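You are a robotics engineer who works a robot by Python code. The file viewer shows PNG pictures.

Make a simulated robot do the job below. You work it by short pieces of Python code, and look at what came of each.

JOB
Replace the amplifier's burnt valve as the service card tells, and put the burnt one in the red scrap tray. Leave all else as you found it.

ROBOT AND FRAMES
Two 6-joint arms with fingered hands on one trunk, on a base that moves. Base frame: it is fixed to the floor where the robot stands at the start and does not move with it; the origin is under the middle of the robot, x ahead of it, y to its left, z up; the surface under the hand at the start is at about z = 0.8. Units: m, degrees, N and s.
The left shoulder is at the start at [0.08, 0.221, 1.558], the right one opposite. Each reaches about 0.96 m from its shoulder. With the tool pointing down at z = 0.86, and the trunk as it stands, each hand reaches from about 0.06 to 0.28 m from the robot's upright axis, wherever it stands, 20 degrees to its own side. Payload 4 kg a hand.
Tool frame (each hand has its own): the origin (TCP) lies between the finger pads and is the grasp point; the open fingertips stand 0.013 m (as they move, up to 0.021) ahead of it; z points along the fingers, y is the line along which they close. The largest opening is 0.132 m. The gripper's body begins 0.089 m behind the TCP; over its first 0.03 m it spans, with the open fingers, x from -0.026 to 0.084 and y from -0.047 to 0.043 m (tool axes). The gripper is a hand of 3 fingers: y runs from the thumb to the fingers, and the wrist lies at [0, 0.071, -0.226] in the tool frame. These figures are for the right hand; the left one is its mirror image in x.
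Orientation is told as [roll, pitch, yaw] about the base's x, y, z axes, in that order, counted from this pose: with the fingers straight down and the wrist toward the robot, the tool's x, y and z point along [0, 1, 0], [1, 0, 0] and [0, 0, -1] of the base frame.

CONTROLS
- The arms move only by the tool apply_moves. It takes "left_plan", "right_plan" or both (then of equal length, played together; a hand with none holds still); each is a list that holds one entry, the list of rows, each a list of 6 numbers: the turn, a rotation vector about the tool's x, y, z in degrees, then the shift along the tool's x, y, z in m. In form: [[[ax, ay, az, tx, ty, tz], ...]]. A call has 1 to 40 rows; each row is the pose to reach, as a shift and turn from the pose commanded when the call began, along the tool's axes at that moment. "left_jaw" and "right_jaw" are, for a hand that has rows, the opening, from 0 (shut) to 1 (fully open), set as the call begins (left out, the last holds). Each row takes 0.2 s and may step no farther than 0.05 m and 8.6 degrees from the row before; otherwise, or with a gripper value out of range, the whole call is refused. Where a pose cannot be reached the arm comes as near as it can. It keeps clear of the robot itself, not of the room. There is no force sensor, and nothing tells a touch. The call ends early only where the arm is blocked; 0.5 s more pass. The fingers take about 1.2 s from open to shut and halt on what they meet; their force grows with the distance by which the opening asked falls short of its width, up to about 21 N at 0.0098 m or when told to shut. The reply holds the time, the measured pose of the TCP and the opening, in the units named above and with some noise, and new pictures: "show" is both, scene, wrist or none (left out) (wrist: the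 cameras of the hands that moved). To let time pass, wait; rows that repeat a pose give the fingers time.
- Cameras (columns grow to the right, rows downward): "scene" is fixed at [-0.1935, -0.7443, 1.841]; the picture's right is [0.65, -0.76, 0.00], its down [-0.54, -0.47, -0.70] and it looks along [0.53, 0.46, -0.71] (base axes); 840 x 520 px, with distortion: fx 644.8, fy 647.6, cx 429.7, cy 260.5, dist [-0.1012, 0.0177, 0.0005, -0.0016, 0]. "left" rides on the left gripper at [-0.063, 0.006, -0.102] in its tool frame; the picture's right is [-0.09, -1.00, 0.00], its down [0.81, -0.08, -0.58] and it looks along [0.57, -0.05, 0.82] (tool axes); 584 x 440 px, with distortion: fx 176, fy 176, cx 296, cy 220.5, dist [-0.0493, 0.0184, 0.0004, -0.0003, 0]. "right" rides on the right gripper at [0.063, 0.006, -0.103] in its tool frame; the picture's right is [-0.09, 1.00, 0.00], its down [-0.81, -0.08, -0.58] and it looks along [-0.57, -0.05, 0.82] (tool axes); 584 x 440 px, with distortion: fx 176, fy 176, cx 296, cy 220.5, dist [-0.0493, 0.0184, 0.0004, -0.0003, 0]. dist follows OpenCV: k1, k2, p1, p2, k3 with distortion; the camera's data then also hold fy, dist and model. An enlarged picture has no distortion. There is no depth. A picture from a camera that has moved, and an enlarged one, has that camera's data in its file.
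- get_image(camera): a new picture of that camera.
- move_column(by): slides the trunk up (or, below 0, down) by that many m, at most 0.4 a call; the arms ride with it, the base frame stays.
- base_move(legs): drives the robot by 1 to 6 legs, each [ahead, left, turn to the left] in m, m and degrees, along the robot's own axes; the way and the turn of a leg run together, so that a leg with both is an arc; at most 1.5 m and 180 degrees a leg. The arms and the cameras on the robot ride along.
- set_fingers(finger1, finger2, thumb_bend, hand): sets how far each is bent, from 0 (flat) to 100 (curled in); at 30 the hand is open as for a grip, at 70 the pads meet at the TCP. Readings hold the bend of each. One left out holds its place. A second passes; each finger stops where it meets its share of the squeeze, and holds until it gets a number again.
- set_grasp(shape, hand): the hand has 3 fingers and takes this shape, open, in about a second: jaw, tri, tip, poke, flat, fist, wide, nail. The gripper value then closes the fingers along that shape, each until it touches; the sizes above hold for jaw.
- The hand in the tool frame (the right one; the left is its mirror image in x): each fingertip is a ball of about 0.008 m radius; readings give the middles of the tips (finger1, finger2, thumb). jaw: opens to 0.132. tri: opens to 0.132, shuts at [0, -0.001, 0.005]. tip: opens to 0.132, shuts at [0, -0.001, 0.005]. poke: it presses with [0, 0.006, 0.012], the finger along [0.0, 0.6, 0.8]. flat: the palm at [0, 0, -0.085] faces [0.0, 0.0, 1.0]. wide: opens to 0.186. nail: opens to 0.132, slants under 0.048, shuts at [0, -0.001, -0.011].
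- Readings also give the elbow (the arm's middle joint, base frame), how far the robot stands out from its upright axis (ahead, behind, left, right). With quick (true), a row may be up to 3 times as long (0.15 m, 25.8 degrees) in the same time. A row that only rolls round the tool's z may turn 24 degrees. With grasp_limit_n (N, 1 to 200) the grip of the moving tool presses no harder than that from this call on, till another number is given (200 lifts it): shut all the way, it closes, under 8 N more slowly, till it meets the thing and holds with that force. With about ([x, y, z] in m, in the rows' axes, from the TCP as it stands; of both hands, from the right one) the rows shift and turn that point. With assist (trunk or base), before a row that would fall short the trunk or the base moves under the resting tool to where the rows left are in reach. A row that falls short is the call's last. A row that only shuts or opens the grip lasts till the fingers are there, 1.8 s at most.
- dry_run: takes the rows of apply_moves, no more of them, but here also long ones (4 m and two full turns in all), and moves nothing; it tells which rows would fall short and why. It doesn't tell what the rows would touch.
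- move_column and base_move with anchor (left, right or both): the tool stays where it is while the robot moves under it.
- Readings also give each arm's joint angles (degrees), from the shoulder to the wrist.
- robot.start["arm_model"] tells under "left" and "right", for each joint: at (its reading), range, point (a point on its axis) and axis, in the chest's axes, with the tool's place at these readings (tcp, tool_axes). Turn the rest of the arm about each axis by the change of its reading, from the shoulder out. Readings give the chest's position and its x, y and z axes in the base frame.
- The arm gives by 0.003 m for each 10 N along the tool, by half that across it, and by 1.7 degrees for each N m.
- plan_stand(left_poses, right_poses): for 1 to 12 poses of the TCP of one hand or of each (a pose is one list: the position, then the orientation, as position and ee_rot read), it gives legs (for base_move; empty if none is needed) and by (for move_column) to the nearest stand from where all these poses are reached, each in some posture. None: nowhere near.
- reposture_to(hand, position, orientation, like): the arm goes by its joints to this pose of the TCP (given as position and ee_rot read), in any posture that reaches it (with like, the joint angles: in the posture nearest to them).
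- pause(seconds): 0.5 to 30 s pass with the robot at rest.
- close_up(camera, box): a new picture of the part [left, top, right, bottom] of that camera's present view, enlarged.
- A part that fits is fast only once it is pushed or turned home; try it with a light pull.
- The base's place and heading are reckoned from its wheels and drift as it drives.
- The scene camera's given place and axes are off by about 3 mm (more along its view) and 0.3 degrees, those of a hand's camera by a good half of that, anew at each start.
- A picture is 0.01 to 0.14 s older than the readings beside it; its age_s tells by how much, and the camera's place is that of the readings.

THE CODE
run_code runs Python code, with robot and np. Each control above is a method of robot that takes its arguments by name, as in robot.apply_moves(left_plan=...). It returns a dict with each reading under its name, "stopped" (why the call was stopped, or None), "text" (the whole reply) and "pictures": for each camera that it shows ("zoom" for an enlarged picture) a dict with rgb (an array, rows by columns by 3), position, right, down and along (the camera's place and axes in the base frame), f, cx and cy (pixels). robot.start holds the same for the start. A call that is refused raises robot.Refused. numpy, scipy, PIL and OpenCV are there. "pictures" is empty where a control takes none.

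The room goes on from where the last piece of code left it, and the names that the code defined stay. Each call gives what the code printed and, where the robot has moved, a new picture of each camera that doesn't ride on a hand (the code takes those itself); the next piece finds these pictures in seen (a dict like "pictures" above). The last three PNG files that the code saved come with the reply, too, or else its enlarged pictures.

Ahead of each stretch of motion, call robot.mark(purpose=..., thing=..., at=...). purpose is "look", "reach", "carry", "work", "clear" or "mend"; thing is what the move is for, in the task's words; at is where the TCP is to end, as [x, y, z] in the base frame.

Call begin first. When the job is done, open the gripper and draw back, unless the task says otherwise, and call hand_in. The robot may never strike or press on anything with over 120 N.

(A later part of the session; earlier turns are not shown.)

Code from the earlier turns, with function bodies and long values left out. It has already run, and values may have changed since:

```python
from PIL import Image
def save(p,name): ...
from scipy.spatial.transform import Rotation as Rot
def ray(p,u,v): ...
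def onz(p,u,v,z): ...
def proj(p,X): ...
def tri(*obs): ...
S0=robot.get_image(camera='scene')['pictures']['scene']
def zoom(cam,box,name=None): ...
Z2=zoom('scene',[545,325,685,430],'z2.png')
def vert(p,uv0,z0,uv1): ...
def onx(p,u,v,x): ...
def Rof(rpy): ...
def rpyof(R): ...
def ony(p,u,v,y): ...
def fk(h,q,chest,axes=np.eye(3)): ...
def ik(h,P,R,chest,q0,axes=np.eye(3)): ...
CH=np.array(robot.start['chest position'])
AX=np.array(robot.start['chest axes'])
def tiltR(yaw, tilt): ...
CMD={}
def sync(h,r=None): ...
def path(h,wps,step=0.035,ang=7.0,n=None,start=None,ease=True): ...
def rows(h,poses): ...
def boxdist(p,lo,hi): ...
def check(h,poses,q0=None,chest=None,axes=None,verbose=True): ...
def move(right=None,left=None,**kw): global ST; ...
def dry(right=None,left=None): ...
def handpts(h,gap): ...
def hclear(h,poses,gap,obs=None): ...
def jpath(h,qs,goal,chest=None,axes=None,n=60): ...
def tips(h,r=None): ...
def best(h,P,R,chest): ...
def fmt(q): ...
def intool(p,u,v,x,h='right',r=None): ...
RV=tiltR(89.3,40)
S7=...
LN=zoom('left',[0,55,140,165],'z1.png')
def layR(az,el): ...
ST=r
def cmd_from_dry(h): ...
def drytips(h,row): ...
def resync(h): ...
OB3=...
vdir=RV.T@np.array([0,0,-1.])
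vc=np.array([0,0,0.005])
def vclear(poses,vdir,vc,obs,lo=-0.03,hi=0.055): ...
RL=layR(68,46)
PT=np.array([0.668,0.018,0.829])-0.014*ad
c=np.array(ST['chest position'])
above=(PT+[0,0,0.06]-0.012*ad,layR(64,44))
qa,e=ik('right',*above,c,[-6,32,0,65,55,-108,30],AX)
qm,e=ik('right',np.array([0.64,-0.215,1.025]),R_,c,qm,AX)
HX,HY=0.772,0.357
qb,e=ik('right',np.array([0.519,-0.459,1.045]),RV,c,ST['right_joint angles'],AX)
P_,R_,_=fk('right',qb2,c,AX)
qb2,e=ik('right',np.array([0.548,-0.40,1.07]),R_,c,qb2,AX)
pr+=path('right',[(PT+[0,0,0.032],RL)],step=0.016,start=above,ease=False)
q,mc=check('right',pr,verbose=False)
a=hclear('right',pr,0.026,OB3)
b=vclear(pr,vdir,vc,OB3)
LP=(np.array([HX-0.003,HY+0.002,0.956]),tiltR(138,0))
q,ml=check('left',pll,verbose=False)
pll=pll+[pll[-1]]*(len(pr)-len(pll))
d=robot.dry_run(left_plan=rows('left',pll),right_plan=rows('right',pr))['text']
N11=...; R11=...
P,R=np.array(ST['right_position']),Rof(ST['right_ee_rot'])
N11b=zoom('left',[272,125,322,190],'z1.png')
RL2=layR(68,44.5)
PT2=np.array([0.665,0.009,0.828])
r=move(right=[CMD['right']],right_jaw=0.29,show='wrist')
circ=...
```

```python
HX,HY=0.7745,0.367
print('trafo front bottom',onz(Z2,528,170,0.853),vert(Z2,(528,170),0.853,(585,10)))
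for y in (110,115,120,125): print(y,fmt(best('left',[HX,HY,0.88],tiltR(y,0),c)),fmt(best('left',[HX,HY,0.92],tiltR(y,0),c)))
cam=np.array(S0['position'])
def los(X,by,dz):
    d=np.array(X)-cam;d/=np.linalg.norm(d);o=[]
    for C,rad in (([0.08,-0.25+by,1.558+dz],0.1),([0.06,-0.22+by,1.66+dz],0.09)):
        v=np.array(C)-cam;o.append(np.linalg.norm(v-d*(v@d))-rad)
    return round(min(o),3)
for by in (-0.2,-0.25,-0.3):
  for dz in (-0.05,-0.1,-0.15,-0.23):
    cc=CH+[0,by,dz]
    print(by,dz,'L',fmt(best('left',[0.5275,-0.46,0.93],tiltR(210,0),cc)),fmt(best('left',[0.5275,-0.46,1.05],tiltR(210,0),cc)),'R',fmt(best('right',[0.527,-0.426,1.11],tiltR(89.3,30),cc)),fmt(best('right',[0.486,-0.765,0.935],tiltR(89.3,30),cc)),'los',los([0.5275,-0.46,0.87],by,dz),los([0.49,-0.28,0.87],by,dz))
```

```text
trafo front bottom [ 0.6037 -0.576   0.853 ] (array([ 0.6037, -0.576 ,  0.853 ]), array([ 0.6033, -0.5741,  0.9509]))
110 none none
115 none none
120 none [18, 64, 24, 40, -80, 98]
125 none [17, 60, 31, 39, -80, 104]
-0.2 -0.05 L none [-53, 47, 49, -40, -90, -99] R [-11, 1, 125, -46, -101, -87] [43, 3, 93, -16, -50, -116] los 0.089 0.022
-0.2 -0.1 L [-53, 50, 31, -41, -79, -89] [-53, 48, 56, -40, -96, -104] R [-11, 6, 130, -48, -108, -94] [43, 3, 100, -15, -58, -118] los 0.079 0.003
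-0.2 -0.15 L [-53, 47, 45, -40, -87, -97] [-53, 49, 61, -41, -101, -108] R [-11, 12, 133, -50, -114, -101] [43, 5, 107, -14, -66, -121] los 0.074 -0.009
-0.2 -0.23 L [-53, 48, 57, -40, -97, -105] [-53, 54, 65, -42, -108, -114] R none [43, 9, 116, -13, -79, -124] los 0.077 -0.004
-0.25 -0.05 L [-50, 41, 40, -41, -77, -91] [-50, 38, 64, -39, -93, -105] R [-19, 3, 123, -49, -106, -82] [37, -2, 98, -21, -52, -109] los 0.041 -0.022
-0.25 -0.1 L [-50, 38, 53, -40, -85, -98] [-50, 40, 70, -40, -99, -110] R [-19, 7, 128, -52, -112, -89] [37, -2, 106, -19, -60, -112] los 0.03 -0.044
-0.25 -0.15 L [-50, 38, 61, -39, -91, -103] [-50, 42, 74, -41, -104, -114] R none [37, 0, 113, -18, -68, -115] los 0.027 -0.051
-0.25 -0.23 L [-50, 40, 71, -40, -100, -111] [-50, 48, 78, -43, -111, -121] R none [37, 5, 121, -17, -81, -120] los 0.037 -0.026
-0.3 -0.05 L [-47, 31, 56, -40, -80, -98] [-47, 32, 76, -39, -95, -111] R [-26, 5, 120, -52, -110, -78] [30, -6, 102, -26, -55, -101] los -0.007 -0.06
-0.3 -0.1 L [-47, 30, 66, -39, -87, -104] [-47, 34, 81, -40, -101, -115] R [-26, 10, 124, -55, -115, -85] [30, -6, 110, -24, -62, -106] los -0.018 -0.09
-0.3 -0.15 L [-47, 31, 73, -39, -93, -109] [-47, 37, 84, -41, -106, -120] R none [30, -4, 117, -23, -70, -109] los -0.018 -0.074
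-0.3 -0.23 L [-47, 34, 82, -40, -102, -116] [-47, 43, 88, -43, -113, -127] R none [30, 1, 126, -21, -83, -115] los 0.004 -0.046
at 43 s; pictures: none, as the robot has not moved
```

```python
for y in (128,131,134,138): print(y,fmt(best('left',[HX,HY,0.88],tiltR(y,0),c)),[fmt(best('left',[0.5275,-0.46,z],tiltR(y+89,0),c+[0,-0.22,0])) for z in (0.92,0.96,1.0,1.04)])
BY=-0.22
RC2=tiltR(89.4,25)
park=(np.array([0.455,-0.765-BY,1.025]),RC2)
qp,e=ik('right',*park,c,[35,5,0,125,-17,-85,-120],AX);print(qp,e)
q0=np.array(ST['right_joint angles'])
up=(CMD['right'][0]+[0,-0.004,0.05],layR(66,44))
q1,e=ik('right',*up,c,q0,AX);print(q1,e)
qm2=(q1+qp)/2;P_,R_,_=fk('right',qm2,c,AX);print(P_);qm2,e=ik('right',np.array([0.625,-0.27,1.03]),R_,c,qm2,AX);print(qm2,e)
pr=jpath('right',[q1,qm2,qp],park)
check('right',pr);OB3['cage2']=([0.44,-0.92,0.8],[0.53,-0.61,0.95]);print(hclear('right',pr[2:],0.04,OB3))
```

```text
128 [17, 63, 20, 40, -71, 101] ['[-52, 46, 59, -41, -100, -100]', '[-52, 48, 62, -42, -105, -104]', '[-52, 50, 65, -43, -108, -107]', '[-52, 52, 67, -44, -111, -111]']
131 [17, 60, 25, 38, -71, 105] ['[-52, 47, 57, -41, -102, -98]', '[-52, 48, 61, -42, -106, -101]', '[-52, 50, 64, -43, -110, -105]', '[-52, 53, 66, -44, -113, -108]']
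134 [17, 58, 29, 37, -71, 109] ['[-52, 48, 56, -41, -103, -95]', '[-52, 49, 60, -42, -107, -99]', '[-52, 51, 63, -43, -111, -102]', '[-52, 54, 64, -45, -114, -106]']
138 [17, 56, 33, 36, -70, 114] ['[-52, 49, 53, -41, -105, -91]', '[-52, 50, 58, -42, -109, -95]', '[-52, 52, 61, -44, -113, -99]', 'none']
[  41.7292   16.2236    0.      126.6608  -15.7464  -98.9021 -130.6747] 2.655108846209954e-10
[  -4.957    34.4433    0.       60.7354   57.6158 -110.0281   25.1905] 3.1128552995368126e-10
[ 0.695  -0.2718  0.9776]
[  21.1424   19.3325    0.      111.9005   23.9527 -115.      -49.9346] 0.006544426885627673
0 [0.666 0.009 0.85 ] [  -5.   36.   53.   56. -108.   21.] err 0.0000 wrist [ 0.67  -0.168  1.007] cab 0.217
1 [0.668 0.007 0.874] [  -5.   35.   59.   58. -110.   24.] err 0.0000 wrist [ 0.668 -0.17   1.03 ] cab 0.195
2 [ 0.674 -0.     0.898] [  -4.   34.   65.   57. -111.   23.] err 0.0000 wrist [ 0.662 -0.178  1.053] cab 0.172
3 [ 0.679 -0.013  0.916] [  -3.   33.   70.   56. -111.   21.] err 0.0000 wrist [ 0.654 -0.19   1.07 ] cab 0.155
4 [ 0.683 -0.028  0.932] [  -2.   31.   75.   54. -112.   17.] err 0.0000 wrist [ 0.645 -0.204  1.085] cab 0.140
5 [ 0.686 -0.046  0.946] [  -0.   30.   79.   53. -112.   13.] err 0.0000 wrist [ 0.636 -0.22   1.098] cab 0.127
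6 [ 0.687 -0.066  0.959] [   2.   29.   83.   50. -113.    8.] err 0.0000 wrist [ 0.624 -0.237  1.109] cab 0.116
7 [ 0.687 -0.087  0.972] [   4.   28.   87.   48. -113.    3.] err 0.0000 wrist [ 0.612 -0.255  1.12 ] cab 0.105
8 [ 0.685 -0.11   0.983] [   6.   26.   91.   45. -114.   -3.] err 0.0000 wrist [ 0.598 -0.274  1.13 ] cab 0.095
9 [ 0.681 -0.134  0.993] [   8.   25.   94.   43. -114.   -9.] err 0.0000 wrist [ 0.584 -0.292  1.14 ] cab 0.085
10 [ 0.675 -0.158  1.002] [  10.   24.   98.   39. -114.  -16.] err 0.0000 wrist [ 0.568 -0.31   1.148] cab 0.078
11 [ 0.667 -0.183  1.01 ] [  13.   23.  101.   36. -114.  -24.] err 0.0000 wrist [ 0.551 -0.328  1.157] cab 0.073
12 [ 0.657 -0.209  1.017] [  15.   22.  105.   33. -115.  -31.] err 0.0000 wrist [ 0.534 -0.345  1.165] cab 0.071
13 [ 0.645 -0.234  1.021] [  18.   21.  108.   29. -115.  -39.] err 0.0000 wrist [ 0.516 -0.361  1.173] cab 0.072
14 [ 0.633 -0.259  1.025] [  20.   20.  111.   25. -115.  -47.] err 0.0000 wrist [ 0.499 -0.376  1.181] cab 0.075
15 [ 0.62  -0.285  1.027] [  23.   19.  113.   22. -115.  -55.] err 0.0000 wrist [ 0.483 -0.39   1.188] cab 0.081
16 [ 0.607 -0.309  1.029] [  25.   19.  115.   18. -114.  -63.] err 0.0000 wrist [ 0.467 -0.402  1.196] cab 0.088
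17 [ 0.594 -0.334  1.031] [  27.   18.  117.   14. -113.  -71.] err 0.0000 wrist [ 0.452 -0.412  1.203] cab 0.097
18 [ 0.581 -0.358  1.032] [  29.   18.  119.   11. -112.  -78.] err 0.0000 wrist [ 0.438 -0.421  1.208] cab 0.106
19 [ 0.568 -0.382  1.032] [  31.   17.  121.    7. -111.  -86.] err 0.0000 wrist [ 0.424 -0.429  1.214] cab 0.116
20 [ 0.554 -0.405  1.031] [  33.   17.  122.    4. -109.  -92.] err 0.0000 wrist [ 0.412 -0.437  1.218] cab 0.124
21 [ 0.54  -0.428  1.03 ] [  35.   17.  124.    0. -108.  -99.] err 0.0000 wrist [ 0.402 -0.443  1.221] cab 0.131
22 [ 0.526 -0.45   1.029] [  36.   17.  125.   -3. -106. -105.] err 0.0000 wrist [ 0.392 -0.449  1.224] cab 0.139
23 [ 0.512 -0.472  1.028] [  38.   17.  125.   -6. -105. -111.] err 0.0000 wrist [ 0.384 -0.455  1.226] cab 0.146
24 [ 0.497 -0.492  1.027] [  39.   17.  126.   -8. -103. -117.] err 0.0000 wrist [ 0.376 -0.46   1.228] cab 0.153
25 [ 0.483 -0.511  1.026] [  40.   16.  126.  -11. -102. -122.] err 0.0000 wrist [ 0.37  -0.465  1.229] cab 0.159
26 [ 0.469 -0.529  1.026] [  41.   16.  126.  -13. -100. -127.] err 0.0000 wrist [ 0.365 -0.47   1.23 ] cab 0.165
27 [ 0.455 -0.545  1.025] [  42.   16.  126.  -15.  -99. -131.] err 0.0000 wrist [ 0.36  -0.474  1.23 ] cab 0.170
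{'v1': (np.float64(0.039), 13), 'v2': (np.float64(0.038), 15), 'v4': (np.float64(0.043), 21), 'trafo': (np.float64(0.019), 11), 'chassis': (np.float64(0.109), 10), 'tray': (np.float64(0.042), 0), 'card': (np.float64(0.126), 0), 'wall': (np.float64(0.151), 4), 'cage2': (np.float64(0.07), 25)}
at 43 s; pictures: none, as the robot has not moved
```

```python
park=(np.array([0.46,-0.765-BY,1.02]),tiltR(89.4,28))
qp,e=ik('right',*park,c,qp,AX)
pr=jpath('right',[q1,[17,17,0,110,24,-102,-45],qp],park)
q,mc=check('right',pr,verbose=False);a=hclear('right',pr[2:],0.04,OB3);print(mc,a,len(pr))
YG=131.0
LG=(np.array([HX,HY,0.883]),tiltR(YG,0))
pll=path('left',[([HX,HY,0.932],tiltR(YG+2,0)),LG],step=0.012)
q,ml=check('left',pll,verbose=False);print(q,ml,len(pll))
pll=pll+[pll[-1]]*(len(pr)-len(pll))
d=robot.dry_run(left_plan=rows('left',pll),right_plan=rows('right',pr))['text'];print(d)
if 'every row' in d and min(v[0] for k,v in a.items())>0.012:
    robot.mark(purpose='reach',thing='new valve (the right hand clears the tray)',at=LG[0].tolist())
    r=move(right=pr,left=pll,show='wrist')
    L13=r['pictures']['left'];R13=r['pictures']['right']
    N13=zoom('left',[210,110,390,290],'z1.png');S13=zoom('scene',[315,90,395,170],'z2.png');T13=zoom('scene',[375,180,475,260],'z3.png');print(tips('left'))
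```

```text
0.09286235103568949 {'v1': (np.float64(0.029), 15), 'v2': (np.float64(0.036), 17), 'v4': (np.float64(0.045), 24), 'trafo': (np.float64(0.012), 13), 'chassis': (np.float64(0.099), 11), 'tray': (np.float64(0.04), 0), 'card': (np.float64(0.125), 0), 'wall': (np.float64(0.141), 6), 'cage2': (np.float64(0.066), 27)} 30
[ 17.0489  58.5293   0.      28.3946  38.0093 -72.4271 106.823 ] 0.051281941626170335 7
every row is in reach
left fingertips at the last pose, as now bent (base frame): [[0.761, 0.4, 0.877], [0.743, 0.384, 0.877], [0.796, 0.341, 0.879]]
right fingertips at the last pose, as now bent (base frame): [[0.452, -0.519, 1.011], [0.474, -0.518, 1.022], [0.462, -0.573, 1.017]]
at 43 s; pictures: scene
```

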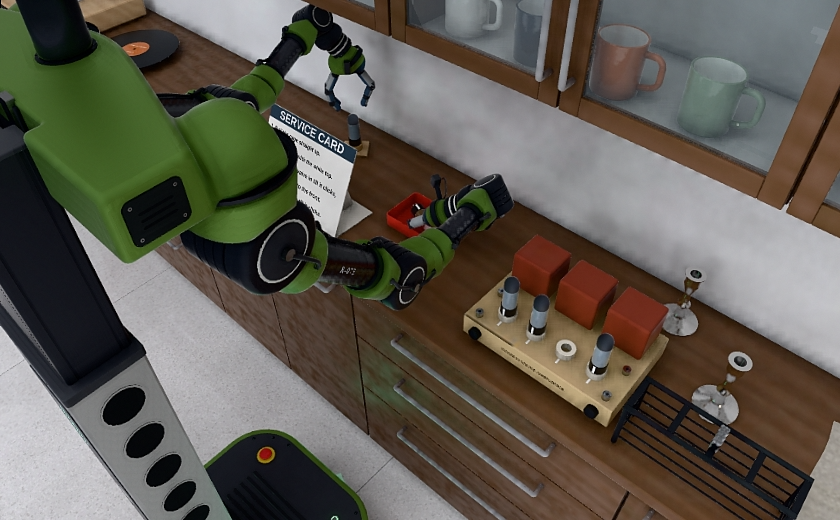

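```python
OB3['trafo']=([0.6,-0.58,0.8],[0.69,-0.275,0.954])
robot.mark(purpose='reach',thing='new valve (the right hand clears the tray)',at=LG[0].tolist())
r=move(right=pr,left=pll,show='wrist')
L13=r['pictures']['left'];R13=r['pictures']['right']
N13=zoom('left',[210,110,390,290],'z1.png');S13=zoom('scene',[315,90,395,170],'z2.png');T13=zoom('scene',[375,180,475,260],'z3.png');print(tips('left'))
```

```text
right t 49.6 pos [0.4615, -0.5448, 1.02] err [ 0.0015  0.0002 -0.    ] roterr [-0.1  0.1 -0.1] gap 0.0393 q [43.0, 14.5, 0.0, 127.3, -13.4, -95.8, -128.9]
left t 49.6 pos [0.7746, 0.3649, 0.8823] err [ 0.0001 -0.0021 -0.0007] roterr [-0.1  0.2  0.1] gap 0.0497 q [17.1, 56.7, 0.0, 32.3, 37.7, -74.1, 108.1]
[[0.762  0.3972 0.8767]
 [0.7448 0.3815 0.8754]
 [0.7972 0.3395 0.8787]]
at 50 s; pictures: scene, z1.png, z2.png, z3.png
```

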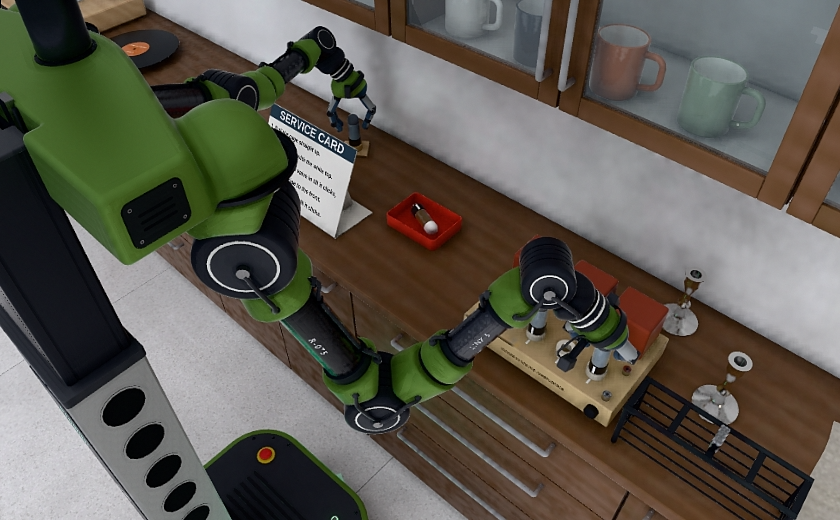

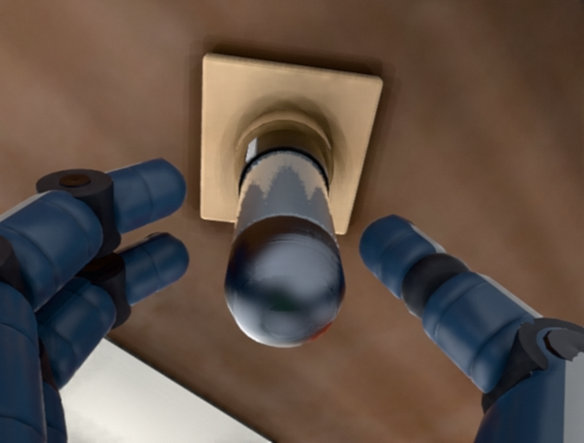

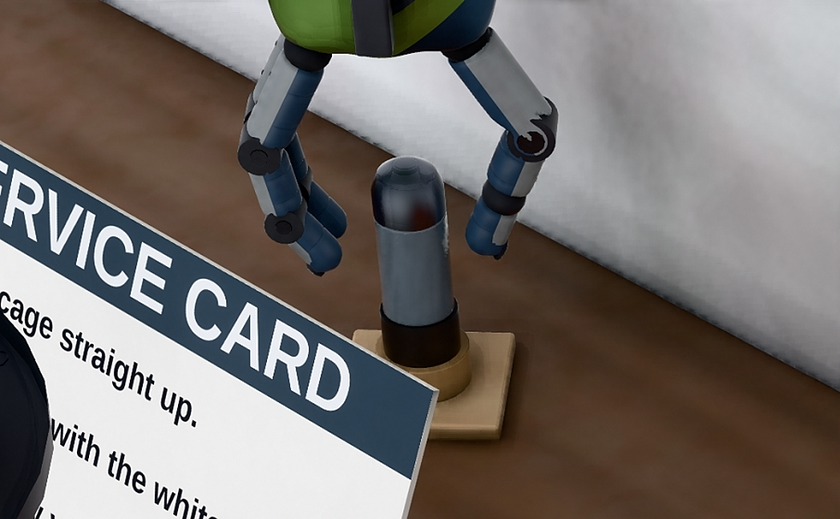

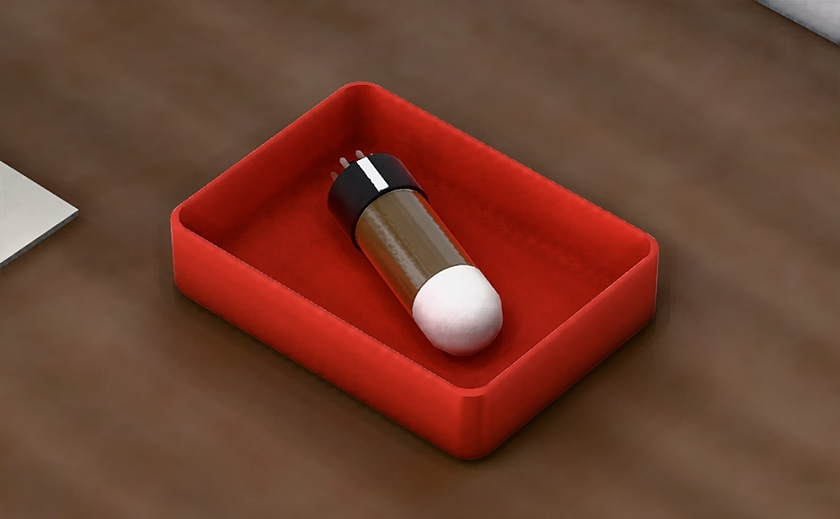

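```python
for a,b in [((194,29),(204,53)),((407,89),(384,77)),((160,248),(200,219)),((344,293),(346,235))]:
    print(tri((N11,*a),(N13,*b)))
P,R=np.array(ST['left_position']),Rof(ST['left_ee_rot'])
def tl(X): return R.T@(np.array(X)-P)
pc=np.mean([onz(N13,*b,0.81) for b in [(204,53),(384,77),(200,219),(346,235)]],0);print('plate centre',pc,tl(pc))
for z in (0.84,0.844,0.848):
    m,rad=circ(onz(N13,239,183,z),onz(N13,286,145,z),onz(N13,332,185,z));print(z,m,rad,tl(np.r_[m,z]))
X_,e=tri((N13,285,287),(S13,408,190));print('dome',X_,e,tl(X_))
T=tips('left');print(proj(S13,T),proj(N13,T))
print(proj(S13,[[HX,HY,z] for z in (0.82,0.844,0.9,0.915)]))
```

```text
(array([0.7796, 0.4152, 0.8107]), [0.00044396930420459316, 0.000443969304204595])
(array([0.8223, 0.3657, 0.8229]), [0.00011468679775579842, 0.00011468679775607828])
(array([0.7293, 0.3733, 0.8185]), [0.000304695153182937, 0.0003046951531831215])
(array([0.7714, 0.3224, 0.8195]), [7.958139108379405e-05, 7.9581391083681e-05])
plate centre [0.774  0.3663 0.81  ] [-0.0007  0.0014  0.0723]
0.84 [0.7725 0.3637] 0.01726538608633584 [0.0022 0.0005 0.0423]
0.844 [0.7738 0.3651] 0.01678909957360764 [0.0004 0.0007 0.0383]
0.848 [0.775  0.3664] 0.0163128130608811 [-0.0014  0.0009  0.0343]
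dome [0.7725 0.3622 0.8969] [0.0014806346065104085, 0.0014806346065104536] [ 0.0034 -0.0007 -0.0146]
[[331.7691 212.3755]
 [327.9998 246.5658]
 [489.471  223.4013]] [[175.2876 190.0748]
 [181.7568 258.0199]
 [402.9545 248.1125]]
[[415.4928 340.1541]
 [410.7065 292.6111]
 [399.1632 177.9502]
 [395.9785 146.3158]]
at 50 s; pictures: none, as the robot has not moved
```

```python
LG2=(LG[0]-0.0037*LG[1][:,1],LG[1])
robot.mark(purpose='reach',thing='new valve',at=LG2[0].tolist())
r=move(left=[LG2])
r=move(left=[LG2],left_jaw=0.0,show='wrist')
N14=zoom('left',[210,110,390,290]);print(r['left_fingertips'])
if 0.022<r['left_finger_gap']<0.034:
    robot.mark(purpose='carry',thing='new valve',at=(LG2[0]+[0,0,0.04]).tolist())
    r=move(left=[(LG2[0]+[0,0,dz],LG2[1]) for dz in (0.004,0.01,0.018,0.028,0.04)],show='wrist')
    N15=zoom('left',[210,110,390,290]);Image.fromarray(np.hstack([N14['rgb'],N15['rgb']])).save('z1.png');S15=zoom('scene',[315,85,395,165],'z2.png');N15b=zoom('left',[260,140,330,210],'z3.png');G15=dict(ST)
```

```text
left t 51.1 pos [0.7767, 0.3638, 0.8833] err [-0.0002 -0.0004  0.0003] roterr [-0.1  0.2  0. ] gap 0.0497 q [16.9, 57.4, 0.0, 30.9, 37.8, -73.5, 107.9]
left t 52.8 pos [0.7764, 0.3636, 0.8828] err [-0.0005 -0.0006 -0.0002] roterr [-0.1  0.2  0.1] gap 0.0224 q [16.9, 57.2, 0.0, 31.2, 37.8, -73.5, 108.0]
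[[-0.0123, 0.0161, 0.0051], [0.0125, 0.0178, 0.0046], [-0.0001, -0.0203, 0.0024]]
left t 54.4 pos [0.777, 0.3643, 0.9231] err [0.0001 0.0001 0.0001] roterr [-0.1  0.2  0. ] gap 0.0225 q [16.9, 56.1, 0.0, 40.2, 36.6, -79.7, 112.8]
at 54 s; pictures: scene, z1.png, z2.png, z3.png
```

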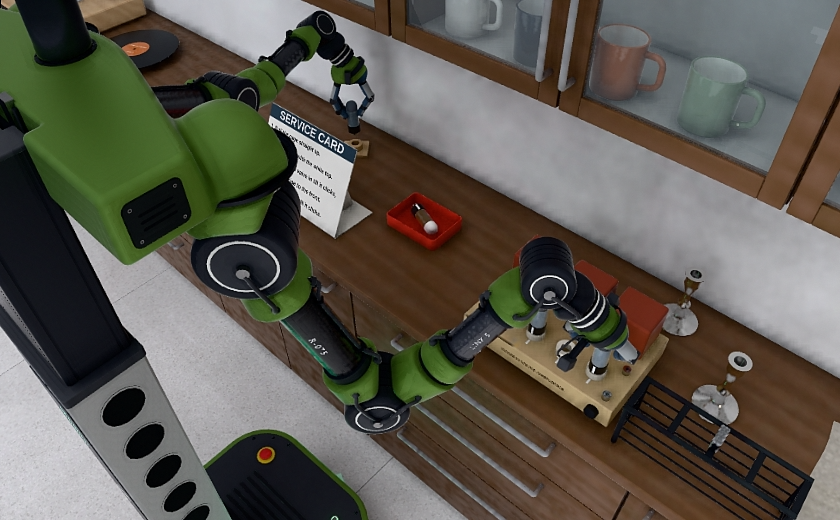

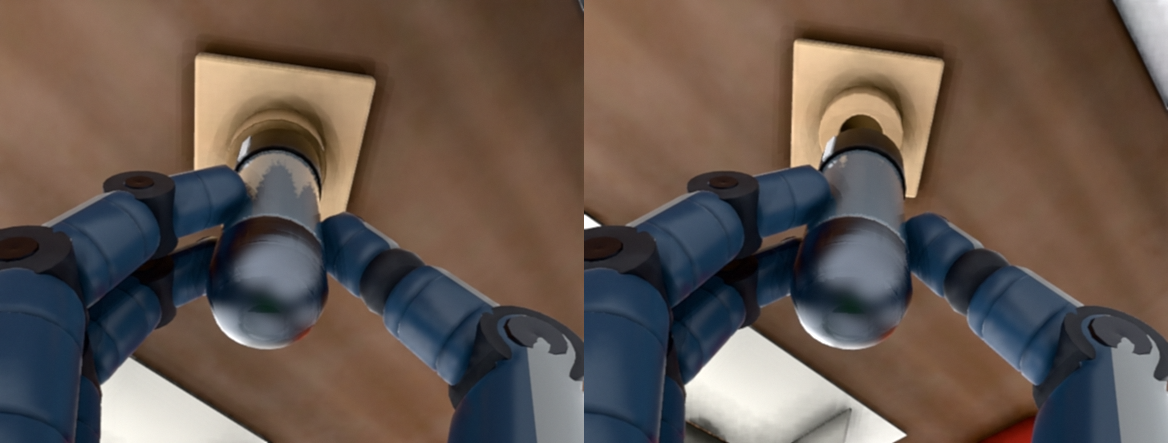

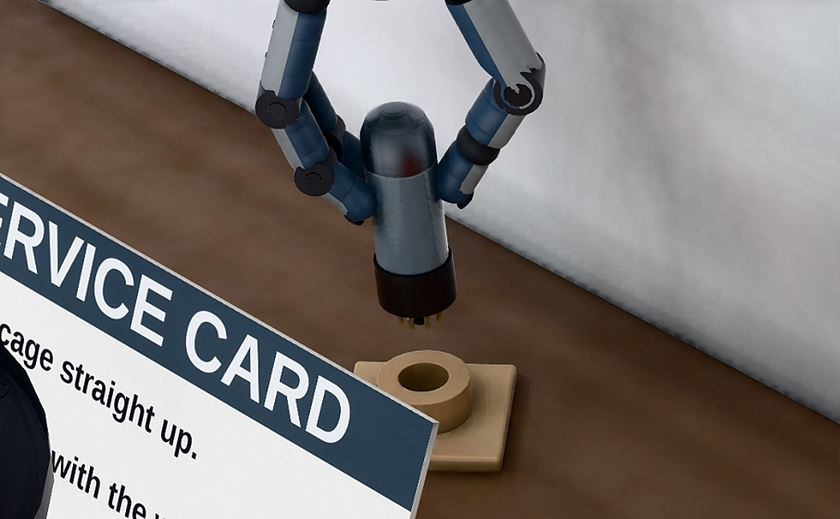

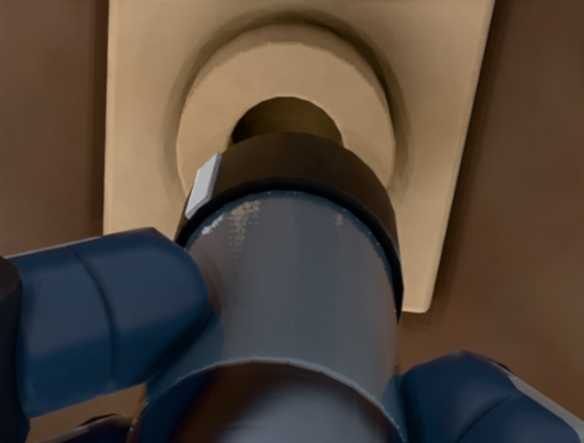

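```python
c=np.array(ST['chest position'])
YI=YG+89.0
def leanR(yaw,az,t):
    ax=np.array([np.sin(np.radians(az)),-np.cos(np.radians(az)),0])
    return Rot.from_rotvec(ax*np.radians(t)).as_matrix()@Rof([0,0,yaw])
ready=(np.array([0.478,-0.46-BY,1.0]),leanR(YI,-50,6))
qe,e=ik('left',*ready,c,[-54,45,0,78,-42,-108,-112],AX);print(qe,e)
q0=np.array(ST['left_joint angles'])
qa1,e=ik('left',np.array([0.762,0.27,0.955]),tiltR(110,8),c,q0,AX);print(qa1,e)
qa2,e=ik('left',np.array([0.74,0.13,0.965]),tiltR(70,24),c,qa1,AX);print(qa2,e)
qa3=np.array([-22,28,0,82,0,-104,0]);print(fk('left',qa3,c,AX)[0])
qa4=np.array([-42,35,0,84,-26,-106,-62]);print(fk('left',qa4,c,AX)[0])
def path_(h,wps,**k): return path(h,wps,**k)
_old=path.__defaults__
path.__defaults__=(0.04,8.2,None,None,True)
pll=jpath('left',[qa1,qa2,qa3,qa4,qe],ready)
path.__defaults__=_old
check('left',pll)
OB4=dict(OB3);OB4['holder']=([0.725,0.315,0.8],[0.825,0.415,0.826])
print(hclear('left',pll,0.025,OB4));print(vclear(pll,np.array([0,0,1.]),np.array([0,0,0.0]),OB4,lo=-0.02,hi=0.058))
```

```text
[ -55.9104   41.7682    0.       80.3323  -44.7781 -113.1679 -103.6007] 1.8583082924793194e-09
[ 10.5428  47.4221   0.      60.9234  40.8111 -91.8035 104.2219] 1.1870388542825946e-14
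[  -2.2531   39.548     0.       76.6177   37.981  -103.1486   77.4462] 5.7969017178616276e-08
[ 0.6884 -0.0264  0.8897]
[ 0.5868 -0.2038  0.9622]
0 [0.776 0.342 0.933] [ 16.  55.  43.  38. -82. 111.] err 0.0000 wrist [0.727 0.401 1.156] cab 0.069
1 [0.774 0.319 0.941] [ 14.  52.  49.  40. -85. 109.] err 0.0000 wrist [0.722 0.382 1.163] cab 0.062
2 [0.771 0.297 0.948] [ 13.  50.  54.  40. -88. 107.] err 0.0000 wrist [0.717 0.363 1.168] cab 0.057
3 [0.766 0.275 0.952] [ 11.  48.  58.  41. -91. 104.] err 0.0000 wrist [0.711 0.342 1.172] cab 0.053
4 [0.762 0.254 0.955] [  9.  47.  62.  41. -93. 101.] err 0.0000 wrist [0.706 0.32  1.175] cab 0.050
5 [0.758 0.233 0.958] [  7.  45.  65.  40. -95.  98.] err 0.0000 wrist [0.701 0.298 1.178] cab 0.047
6 [0.754 0.211 0.961] [  5.  44.  68.  40. -98.  94.] err 0.0000 wrist [0.696 0.276 1.181] cab 0.044
7 [0.751 0.19  0.964] [   3.   43.   71.   40. -100.   90.] err 0.0000 wrist [0.69  0.254 1.183] cab 0.042
8 [0.747 0.168 0.966] [   1.   42.   73.   39. -101.   85.] err 0.0000 wrist [0.684 0.232 1.184] cab 0.041
9 [0.744 0.145 0.965] [  -1.   41.   75.   38. -102.   80.] err 0.0000 wrist [0.677 0.21  1.182] cab 0.043
10 [0.742 0.121 0.96 ] [  -3.   39.   76.   37. -103.   74.] err 0.0000 wrist [0.671 0.188 1.175] cab 0.050
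11 [0.739 0.101 0.952] [  -5.   38.   77.   36. -103.   68.] err 0.0000 wrist [0.664 0.168 1.166] cab 0.059
12 [0.736 0.084 0.943] [  -7.   37.   78.   33. -103.   62.] err 0.0000 wrist [0.656 0.149 1.156] cab 0.069
13 [0.733 0.07  0.934] [  -9.   35.   78.   30. -103.   55.] err 0.0000 wrist [0.648 0.132 1.145] cab 0.080
14 [0.729 0.058 0.924] [ -10.   34.   79.   27. -103.   48.] err 0.0000 wrist [0.64  0.117 1.135] cab 0.090
15 [0.724 0.048 0.914] [ -12.   32.   79.   23. -103.   41.] err 0.0000 wrist [0.632 0.102 1.125] cab 0.100
16 [0.72  0.038 0.906] [ -14.   31.   80.   19. -103.   34.] err 0.0000 wrist [0.624 0.089 1.116] cab 0.109
17 [0.715 0.029 0.899] [ -15.   30.   80.   15. -103.   27.] err 0.0000 wrist [0.616 0.075 1.108] cab 0.117
18 [0.709 0.018 0.893] [ -17.   29.   80.   11. -103.   20.] err 0.0000 wrist [0.608 0.062 1.102] cab 0.123
19 [0.704 0.006 0.889] [ -18.   29.   81.    7. -104.   14.] err 0.0000 wrist [0.6   0.048 1.098] cab 0.127
20 [ 0.697 -0.008  0.888] [ -20.   28.   81.    3. -104.    7.] err 0.0000 wrist [0.593 0.033 1.096] cab 0.129
21 [ 0.691 -0.025  0.888] [ -22.   28.   81.    0. -104.    0.] err 0.0000 wrist [0.586 0.018 1.096] cab 0.129
22 [ 0.683 -0.044  0.892] [ -24.   28.   82.   -3. -104.   -6.] err 0.0000 wrist [0.579 0.001 1.099] cab 0.126
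23 [ 0.675 -0.064  0.897] [ -26.   29.   82.   -5. -104.  -13.] err 0.0000 wrist [ 0.572 -0.017  1.104] cab 0.121
24 [ 0.667 -0.085  0.904] [ -28.   29.   82.   -8. -104.  -19.] err 0.0000 wrist [ 0.564 -0.035  1.111] cab 0.115
25 [ 0.658 -0.105  0.912] [ -30.   30.   83.  -11. -104.  -25.] err 0.0000 wrist [ 0.557 -0.053  1.119] cab 0.108
26 [ 0.648 -0.125  0.921] [ -32.   31.   83.  -13. -105.  -32.] err 0.0000 wrist [ 0.549 -0.071  1.129] cab 0.101
27 [ 0.637 -0.144  0.93 ] [ -34.   31.   83.  -16. -105.  -38.] err 0.0000 wrist [ 0.54  -0.089  1.138] cab 0.093
28 [ 0.626 -0.162  0.939] [ -36.   32.   84.  -18. -105.  -44.] err 0.0000 wrist [ 0.53  -0.107  1.148] cab 0.087
29 [ 0.613 -0.178  0.948] [ -38.   33.   84.  -21. -105.  -50.] err 0.0000 wrist [ 0.52  -0.125  1.158] cab 0.082
30 [ 0.601 -0.192  0.955] [ -40.   34.   84.  -23. -106.  -56.] err 0.0000 wrist [ 0.51  -0.141  1.168] cab 0.079
31 [ 0.587 -0.204  0.962] [ -42.   35.   84.  -26. -106.  -62.] err 0.0000 wrist [ 0.499 -0.157  1.176] cab 0.079
32 [ 0.574 -0.213  0.967] [ -44.   36.   84.  -28. -106.  -68.] err 0.0000 wrist [ 0.488 -0.173  1.183] cab 0.081
33 [ 0.56  -0.221  0.972] [ -46.   37.   84.  -31. -107.  -73.] err 0.0000 wrist [ 0.476 -0.188  1.19 ] cab 0.084
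34 [ 0.546 -0.227  0.976] [ -48.   38.   83.  -33. -108.  -79.] err 0.0000 wrist [ 0.465 -0.202  1.197] cab 0.089
35 [ 0.532 -0.231  0.98 ] [ -49.   38.   83.  -36. -109.  -84.] err 0.0000 wrist [ 0.454 -0.217  1.203] cab 0.095
36 [ 0.518 -0.235  0.984] [ -51.   39.   82.  -38. -110.  -89.] err 0.0000 wrist [ 0.443 -0.23   1.208] cab 0.102
37 [ 0.504 -0.237  0.989] [ -53.   40.   82.  -40. -111.  -94.] err 0.0000 wrist [ 0.431 -0.243  1.214] cab 0.109
38 [ 0.491 -0.239  0.994] [ -54.   41.   81.  -43. -112.  -99.] err 0.0000 wrist [ 0.42  -0.256  1.219] cab 0.113
39 [ 0.478 -0.24   1.   ] [ -56.   42.   80.  -45. -113. -104.] err 0.0000 wrist [ 0.409 -0.267  1.224] cab 0.117
{'v1': (np.float64(0.041), 36), 'v2': (np.float64(0.108), 37), 'v4': (np.float64(0.243), 37), 'trafo': (np.float64(0.04), 32), 'chassis': (np.float64(0.086), 30), 'tray': (np.float64(0.025), 20), 'card': (np.float64(0.076), 14), 'wall': (np.float64(0.004), 0), 'cage2': (np.float64(0.337), 39), 'holder': (np.float64(0.092), 0)}
{'v1': (0.038, 35), 'v2': (0.108, 35), 'v4': (0.246, 35), 'trafo': (0.02, 32), 'chassis': (0.032, 31), 'tray': (-0.001, 21), 'card': (0.118, 10), 'wall': (0.08, 0), 'cage2': (0.343, 36), 'holder': (0.032, 0)}
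at 54 s; pictures: none, as the robot has not moved
```

```python
ready=(np.array([0.468,-0.46-BY,1.002]),leanR(YI,-50,10))
qe,e=ik('left',*ready,c,qe,AX);print(qe,e)
qa3=np.array([-22,33,0,84,0,-105,0]);qa4=np.array([-42,38,0,85,-26,-107,-62])
path.__defaults__=(0.04,8.2,None,None,True)
pll=jpath('left',[qa1,qa2,qa3,qa4,qe],ready)
path.__defaults__=_old
q,mc=check('left',pll,verbose=False);a=hclear('left',pll,0.025,OB4);b=vclear(pll,np.array([0,0,1.]),np.zeros(3),OB4,lo=-0.02,hi=0.058);print(len(pll),mc,a,b)
d=robot.dry_run(left_plan=rows('left',pll))['text'];print(d)
if len(pll)<=40 and 'every row' in d and min(v[0] for v in b.values())>0.02:
    robot.mark(purpose='carry',thing='new valve',at=ready[0].tolist())
    r=move(left=pll,show='wrist')
    L16=r['pictures']['left'];save(L16,'l.png');N16b=zoom('left',[260,140,330,210],'z1.png')
```

```text
[ -56.9096   38.7445    0.       85.9961  -45.1266 -112.6383 -102.1254] 6.41666947990371e-10
40 0.03961332330054923 {'v1': (np.float64(0.046), 36), 'v2': (np.float64(0.108), 36), 'v4': (np.float64(0.243), 36), 'trafo': (np.float64(0.056), 31), 'chassis': (np.float64(0.115), 36), 'tray': (np.float64(0.096), 19), 'card': (np.float64(0.079), 10), 'wall': (np.float64(0.004), 0), 'cage2': (np.float64(0.339), 39), 'holder': (np.float64(0.092), 0)} {'v1': (0.031, 35), 'v2': (0.101, 35), 'v4': (0.239, 35), 'trafo': (0.008, 32), 'chassis': (0.058, 36), 'tray': (0.076, 11), 'card': (0.119, 9), 'wall': (0.073, 16), 'cage2': (0.336, 35), 'holder': (0.032, 0)}
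left hand would fall short: row 26, 27, 28, 29, 30, 31, 32, 33, 34, 35, 36, 37, 38, 39, 40 (row 26: joint 6 at its end (1 is at the shoulder); short by 0.012 m and 160.0 degrees; another posture of the arm reaches the last pose; with assist the robot looks for a place from which the rows are in reach)
left fingertips at the last pose, as now bent (base frame): [[0.448, -0.242, 0.995], [0.462, -0.261, 0.999], [0.483, -0.228, 0.999]]
at 54 s; pictures: scene
```

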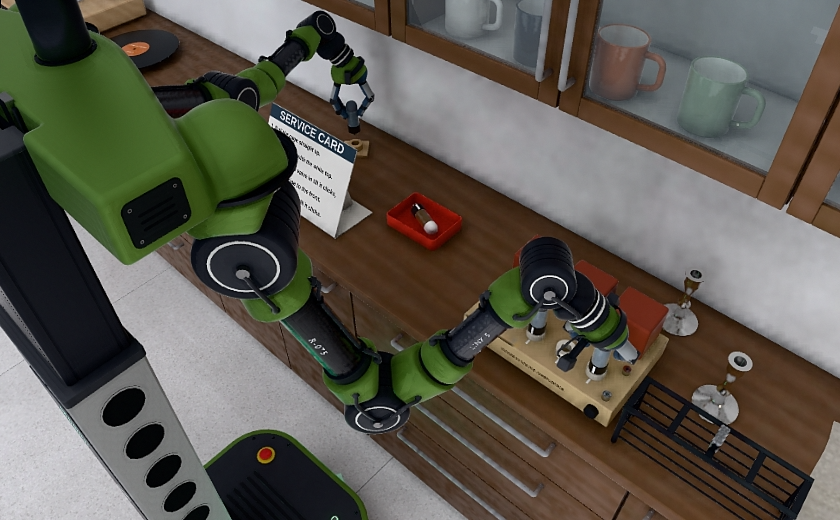

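```python
def rows(h,poses):
    P0,R0_=CMD[h];out=[];prev=np.zeros(3)
    for P,R in poses:
        v=np.degrees(Rot.from_matrix(R0_.T@R).as_rotvec());n=np.linalg.norm(v)
        if n>1e-6:
            alt=v*(n-360)/n
            if np.linalg.norm(alt-prev)<np.linalg.norm(v-prev): v=alt
        prev=v;out.append([float(x) for x in np.r_[v,R0_.T@(P-P0)]])
    return [out]
qa3=np.array([-20,32,0,84,0,-105,0]);qa4=np.array([-39,36,0,89,-26,-107,-62])
path.__defaults__=(0.04,8.2,None,None,True)
pll=jpath('left',[qa1,qa2,qa3,qa4,qe],ready)
path.__defaults__=_old
q,mc=check('left',pll,verbose=False);a=hclear('left',pll,0.025,OB4);b=vclear(pll,np.array([0,0,1.]),np.zeros(3),OB4,lo=-0.02,hi=0.058);print(len(pll),mc,a,b)
try:
    d=robot.dry_run(left_plan=rows('left',pll))['text'];print(d)
except Exception as e: print(e)
print(np.array(rows('left',pll)[0])[20:,:3].round(0))
```

```text
40 0.037942212602076655 {'v1': (np.float64(0.054), 37), 'v2': (np.float64(0.116), 37), 'v4': (np.float64(0.248), 38), 'trafo': (np.float64(0.07), 33), 'chassis': (np.float64(0.117), 38), 'tray': (np.float64(0.08), 19), 'card': (np.float64(0.078), 10), 'wall': (np.float64(0.004), 0), 'cage2': (np.float64(0.339), 39), 'holder': (np.float64(0.092), 0)} {'v1': (0.041, 37), 'v2': (0.111, 37), 'v4': (0.249, 37), 'trafo': (0.028, 33), 'chassis': (0.058, 39), 'tray': (0.074, 11), 'card': (0.118, 10), 'wall': (0.076, 16), 'cage2': (0.345, 38), 'holder': (0.032, 0)}
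every row is in reach
left fingertips at the last pose, as now bent (base frame): [[0.448, -0.242, 0.995], [0.462, -0.261, 0.999], [0.483, -0.228, 0.999]]
[[-15. -63. 131.]
 [-17. -66. 138.]
 [-19. -69. 146.]
 [-20. -71. 153.]
 [-21. -74. 161.]
 [-23. -76. 168.]
 [-24. -78. 176.]
 [-26. -79. 183.]
 [-27. -80. 191.]
 [-29. -80. 199.]
 [-30. -79. 206.]
 [-31. -77. 214.]
 [-32. -74. 222.]
 [-32. -69. 230.]
 [-31. -64. 237.]
 [-30. -58. 244.]
 [-29. -51. 251.]
 [-28. -43. 257.]
 [-26. -34. 263.]
 [-23. -24. 268.]]
at 54 s; pictures: scene
```

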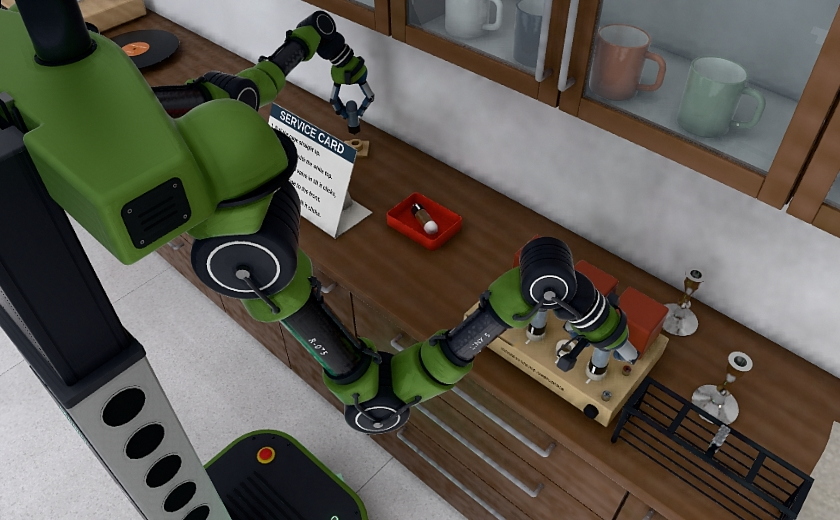

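```python
robot.mark(purpose='carry',thing='new valve',at=ready[0].tolist())
try:
    r=move(left=pll,show='wrist')
except robot.Refused as e:
    print('refused',e)
    r=move(left=pll[:20])
    if not r['stopped']: r=move(left=pll[20:],show='wrist')
L16=r['pictures']['left'];save(L16,'l.png');N16b=zoom('left',[260,140,330,210]);Image.fromarray(np.hstack([N15b['rgb'],N16b['rgb']])).save('z1.png');print(r['text'])
```

```text
left t 63.7 pos [0.467, -0.2402, 1.0024] err [-0.001  -0.0002  0.0004] roterr [ 0.2  0.2 -0.2] gap 0.0225 q [-57.2, 38.5, 0.0, 86.8, -45.4, -113.2, -102.5]
time: 63.7
left_position: [0.467, -0.2402, 1.0024]
left_ee_rot: [9.7, 0.0, -140.2]
left_finger_gap: 0.0225
left_shape: jaw
left_bend: [65.0, 64.0, 62.0]
left_fingertips: [[-0.0123, 0.0161, 0.0051], [0.0125, 0.0178, 0.0046], [-0.0001, -0.0203, 0.0024]]
left_joint angles: [-57.2, 38.5, 0.0, 86.8, -45.4, -113.2, -102.5]
left_elbow: [0.2247, -0.0021, 1.0587]
right_position: [0.4601, -0.5463, 1.02]
right_ee_rot: [-28.0, -0.3, 89.4]
right_finger_gap: 0.0393
right_shape: jaw
right_bend: [59.0, 59.0, 58.0]
right_fingertips: [[0.0117, 0.0261, 0.0053], [-0.012, 0.027, 0.0043], [-0.0001, -0.0279, 0.0031]]
right_joint angles: [42.7, 14.6, 0.0, 127.4, -13.5, -96.0, -128.8]
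right_elbow: [0.1779, -0.3081, 0.9759]
left joints allow a turn about the tool's z of: [80.0, 0.0]
trunk travel left (down, up): [-0.581, 0.259]
robot x, y, heading: [-0.0019, -0.0001, -0.3]
stands out: [0.519, 0.29, 0.319, 0.615]
chest position: [0.0032, -0.0024, 1.3291]
chest axes: [[1.0, 0.0, -0.0021], [0.0, 1.0, 0.0021], [0.0021, -0.0021, 1.0]]
at 64 s; pictures: scene, l.png, z1.png
```

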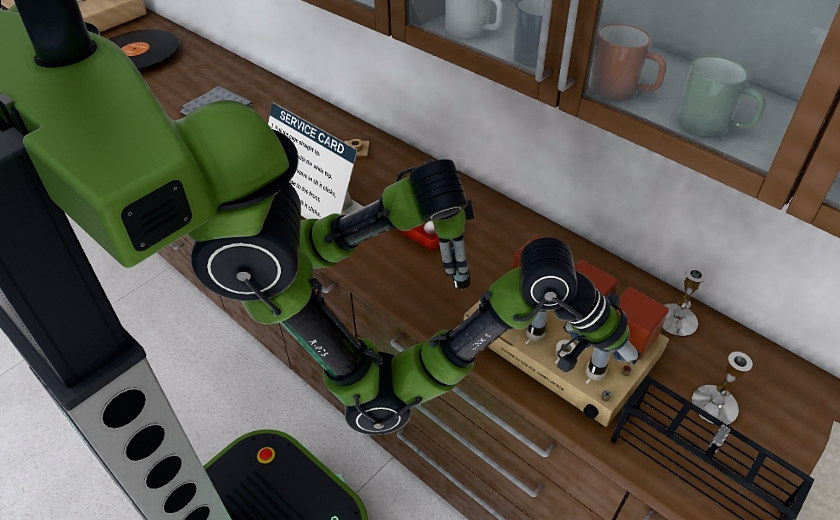

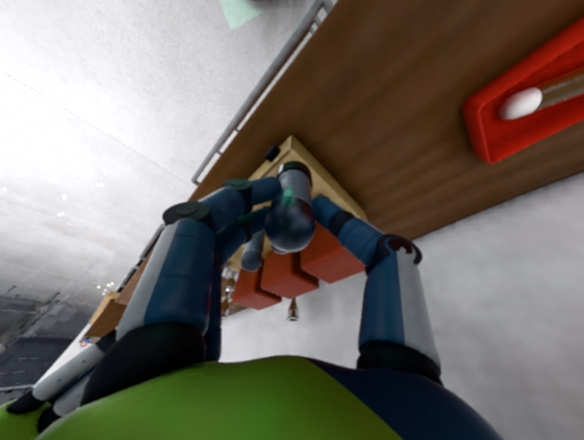

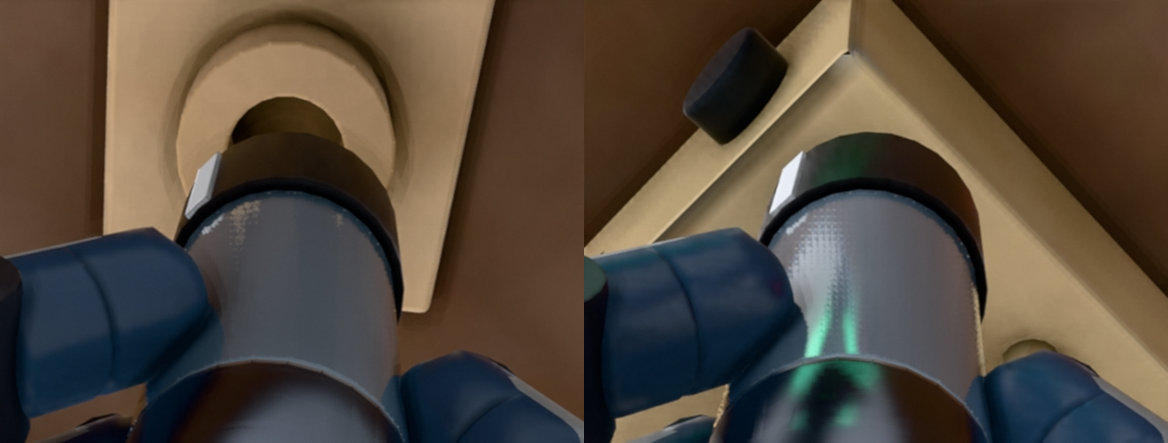

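```python
robot.mark(purpose='carry',thing='new valve',at=[0.468,-0.46,1.002])
r=robot.base_move(legs=[[0,BY,0]]);ST=r;print(r['text'])
L17=robot.get_image(camera='left')['pictures']['left'];R17=robot.get_image(camera='right')['pictures']['right']
Image.fromarray(np.hstack([L17['rgb'],R17['rgb']])).save('l.png')
S17=zoom('scene',[505,295,615,385],'z1.png')
resync('left');resync('right')
```

```text
time: 66.3
left_position: [0.4685, -0.4597, 1.0034]
left_ee_rot: [9.7, 0.0, -140.2]
left_finger_gap: 0.0225
left_shape: jaw
left_bend: [65.0, 64.0, 62.0]
left_fingertips: [[-0.0123, 0.0161, 0.0051], [0.0125, 0.0178, 0.0046], [-0.0001, -0.0203, 0.0024]]
left_joint angles: [-57.2, 38.6, 0.0, 86.7, -45.4, -113.2, -102.5]
left_elbow: [0.2222, -0.222, 1.0617]
right_position: [0.4611, -0.7662, 1.0212]
right_ee_rot: [-28.0, -0.3, 89.4]
right_finger_gap: 0.0393
right_shape: jaw
right_bend: [59.0, 59.0, 58.0]
right_fingertips: [[0.0117, 0.0261, 0.0053], [-0.012, 0.027, 0.0043], [-0.0001, -0.0279, 0.0031]]
right_joint angles: [42.8, 14.6, 0.0, 127.3, -13.5, -95.9, -128.8]
right_elbow: [0.1759, -0.5286, 0.9761]
trunk travel left (down, up): [-0.582, 0.258]
robot x, y, heading: [0.0016, -0.2164, 0.0]
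stands out: [0.52, 0.29, 0.32, 0.614]
chest position: [0.0036, -0.221, 1.3287]
chest axes: [[1.0, 0.0, -0.002], [0.0, 1.0, 0.0016], [0.002, -0.0016, 1.0]]
left resync dP [-0.0004 -0.2193 -0.0002] dR [ 0.1411  0.0975 -0.0664]
right resync dP [ 0.001  -0.2195 -0.0002] dR [-0.008  -0.0229 -0.0545]
at 66 s; pictures: scene, l.png, z1.png
```

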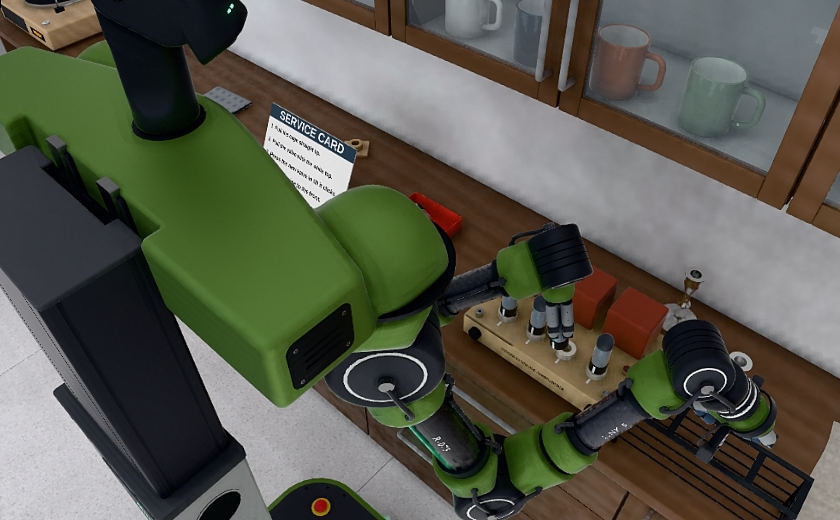

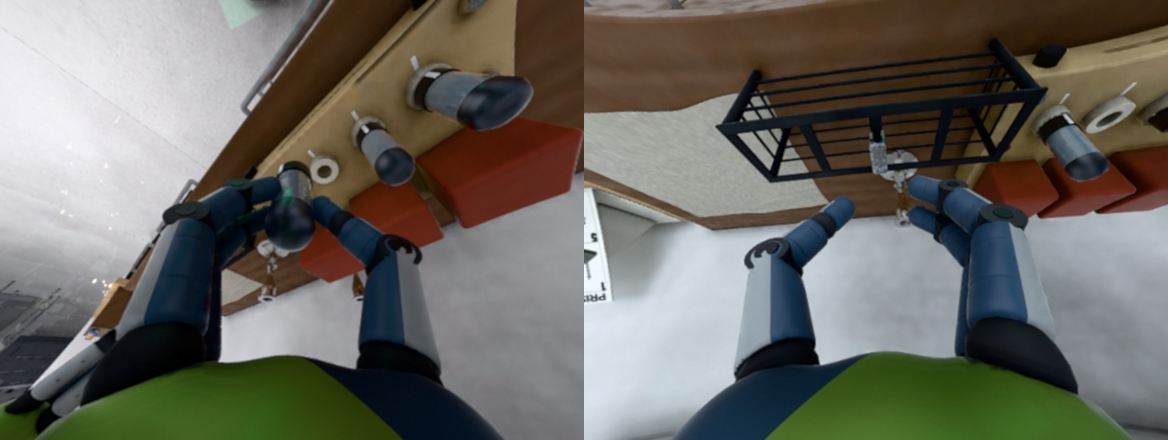

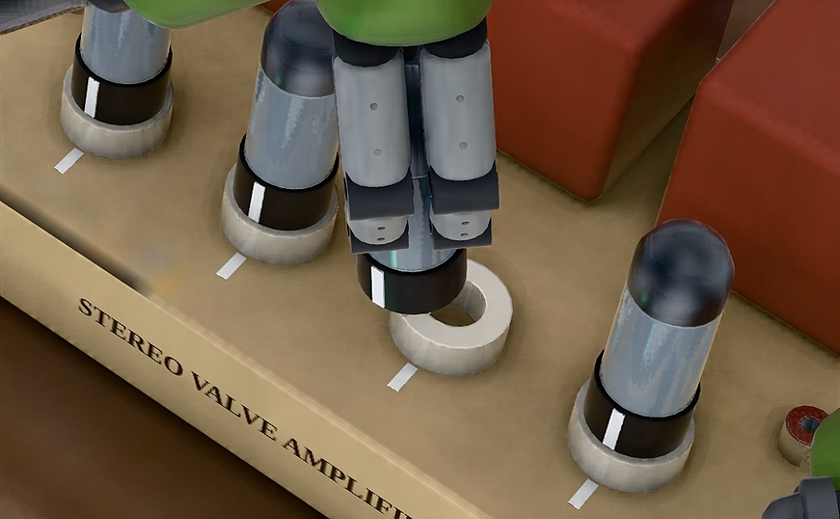

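```python
E1=zoom('left',[268,140,348,200],'z1.png');E2=zoom('left',[255,150,335,255],'z2.png');E3=zoom('right',[485,70,570,145],'z3.png');G17=dict(robot.get_image(camera='left'));print(G17.keys())
```

```text
dict_keys(['stopped', 'text', 'taken', 'pictures'])
at 66 s; pictures: z1.png, z2.png, z3.png
```

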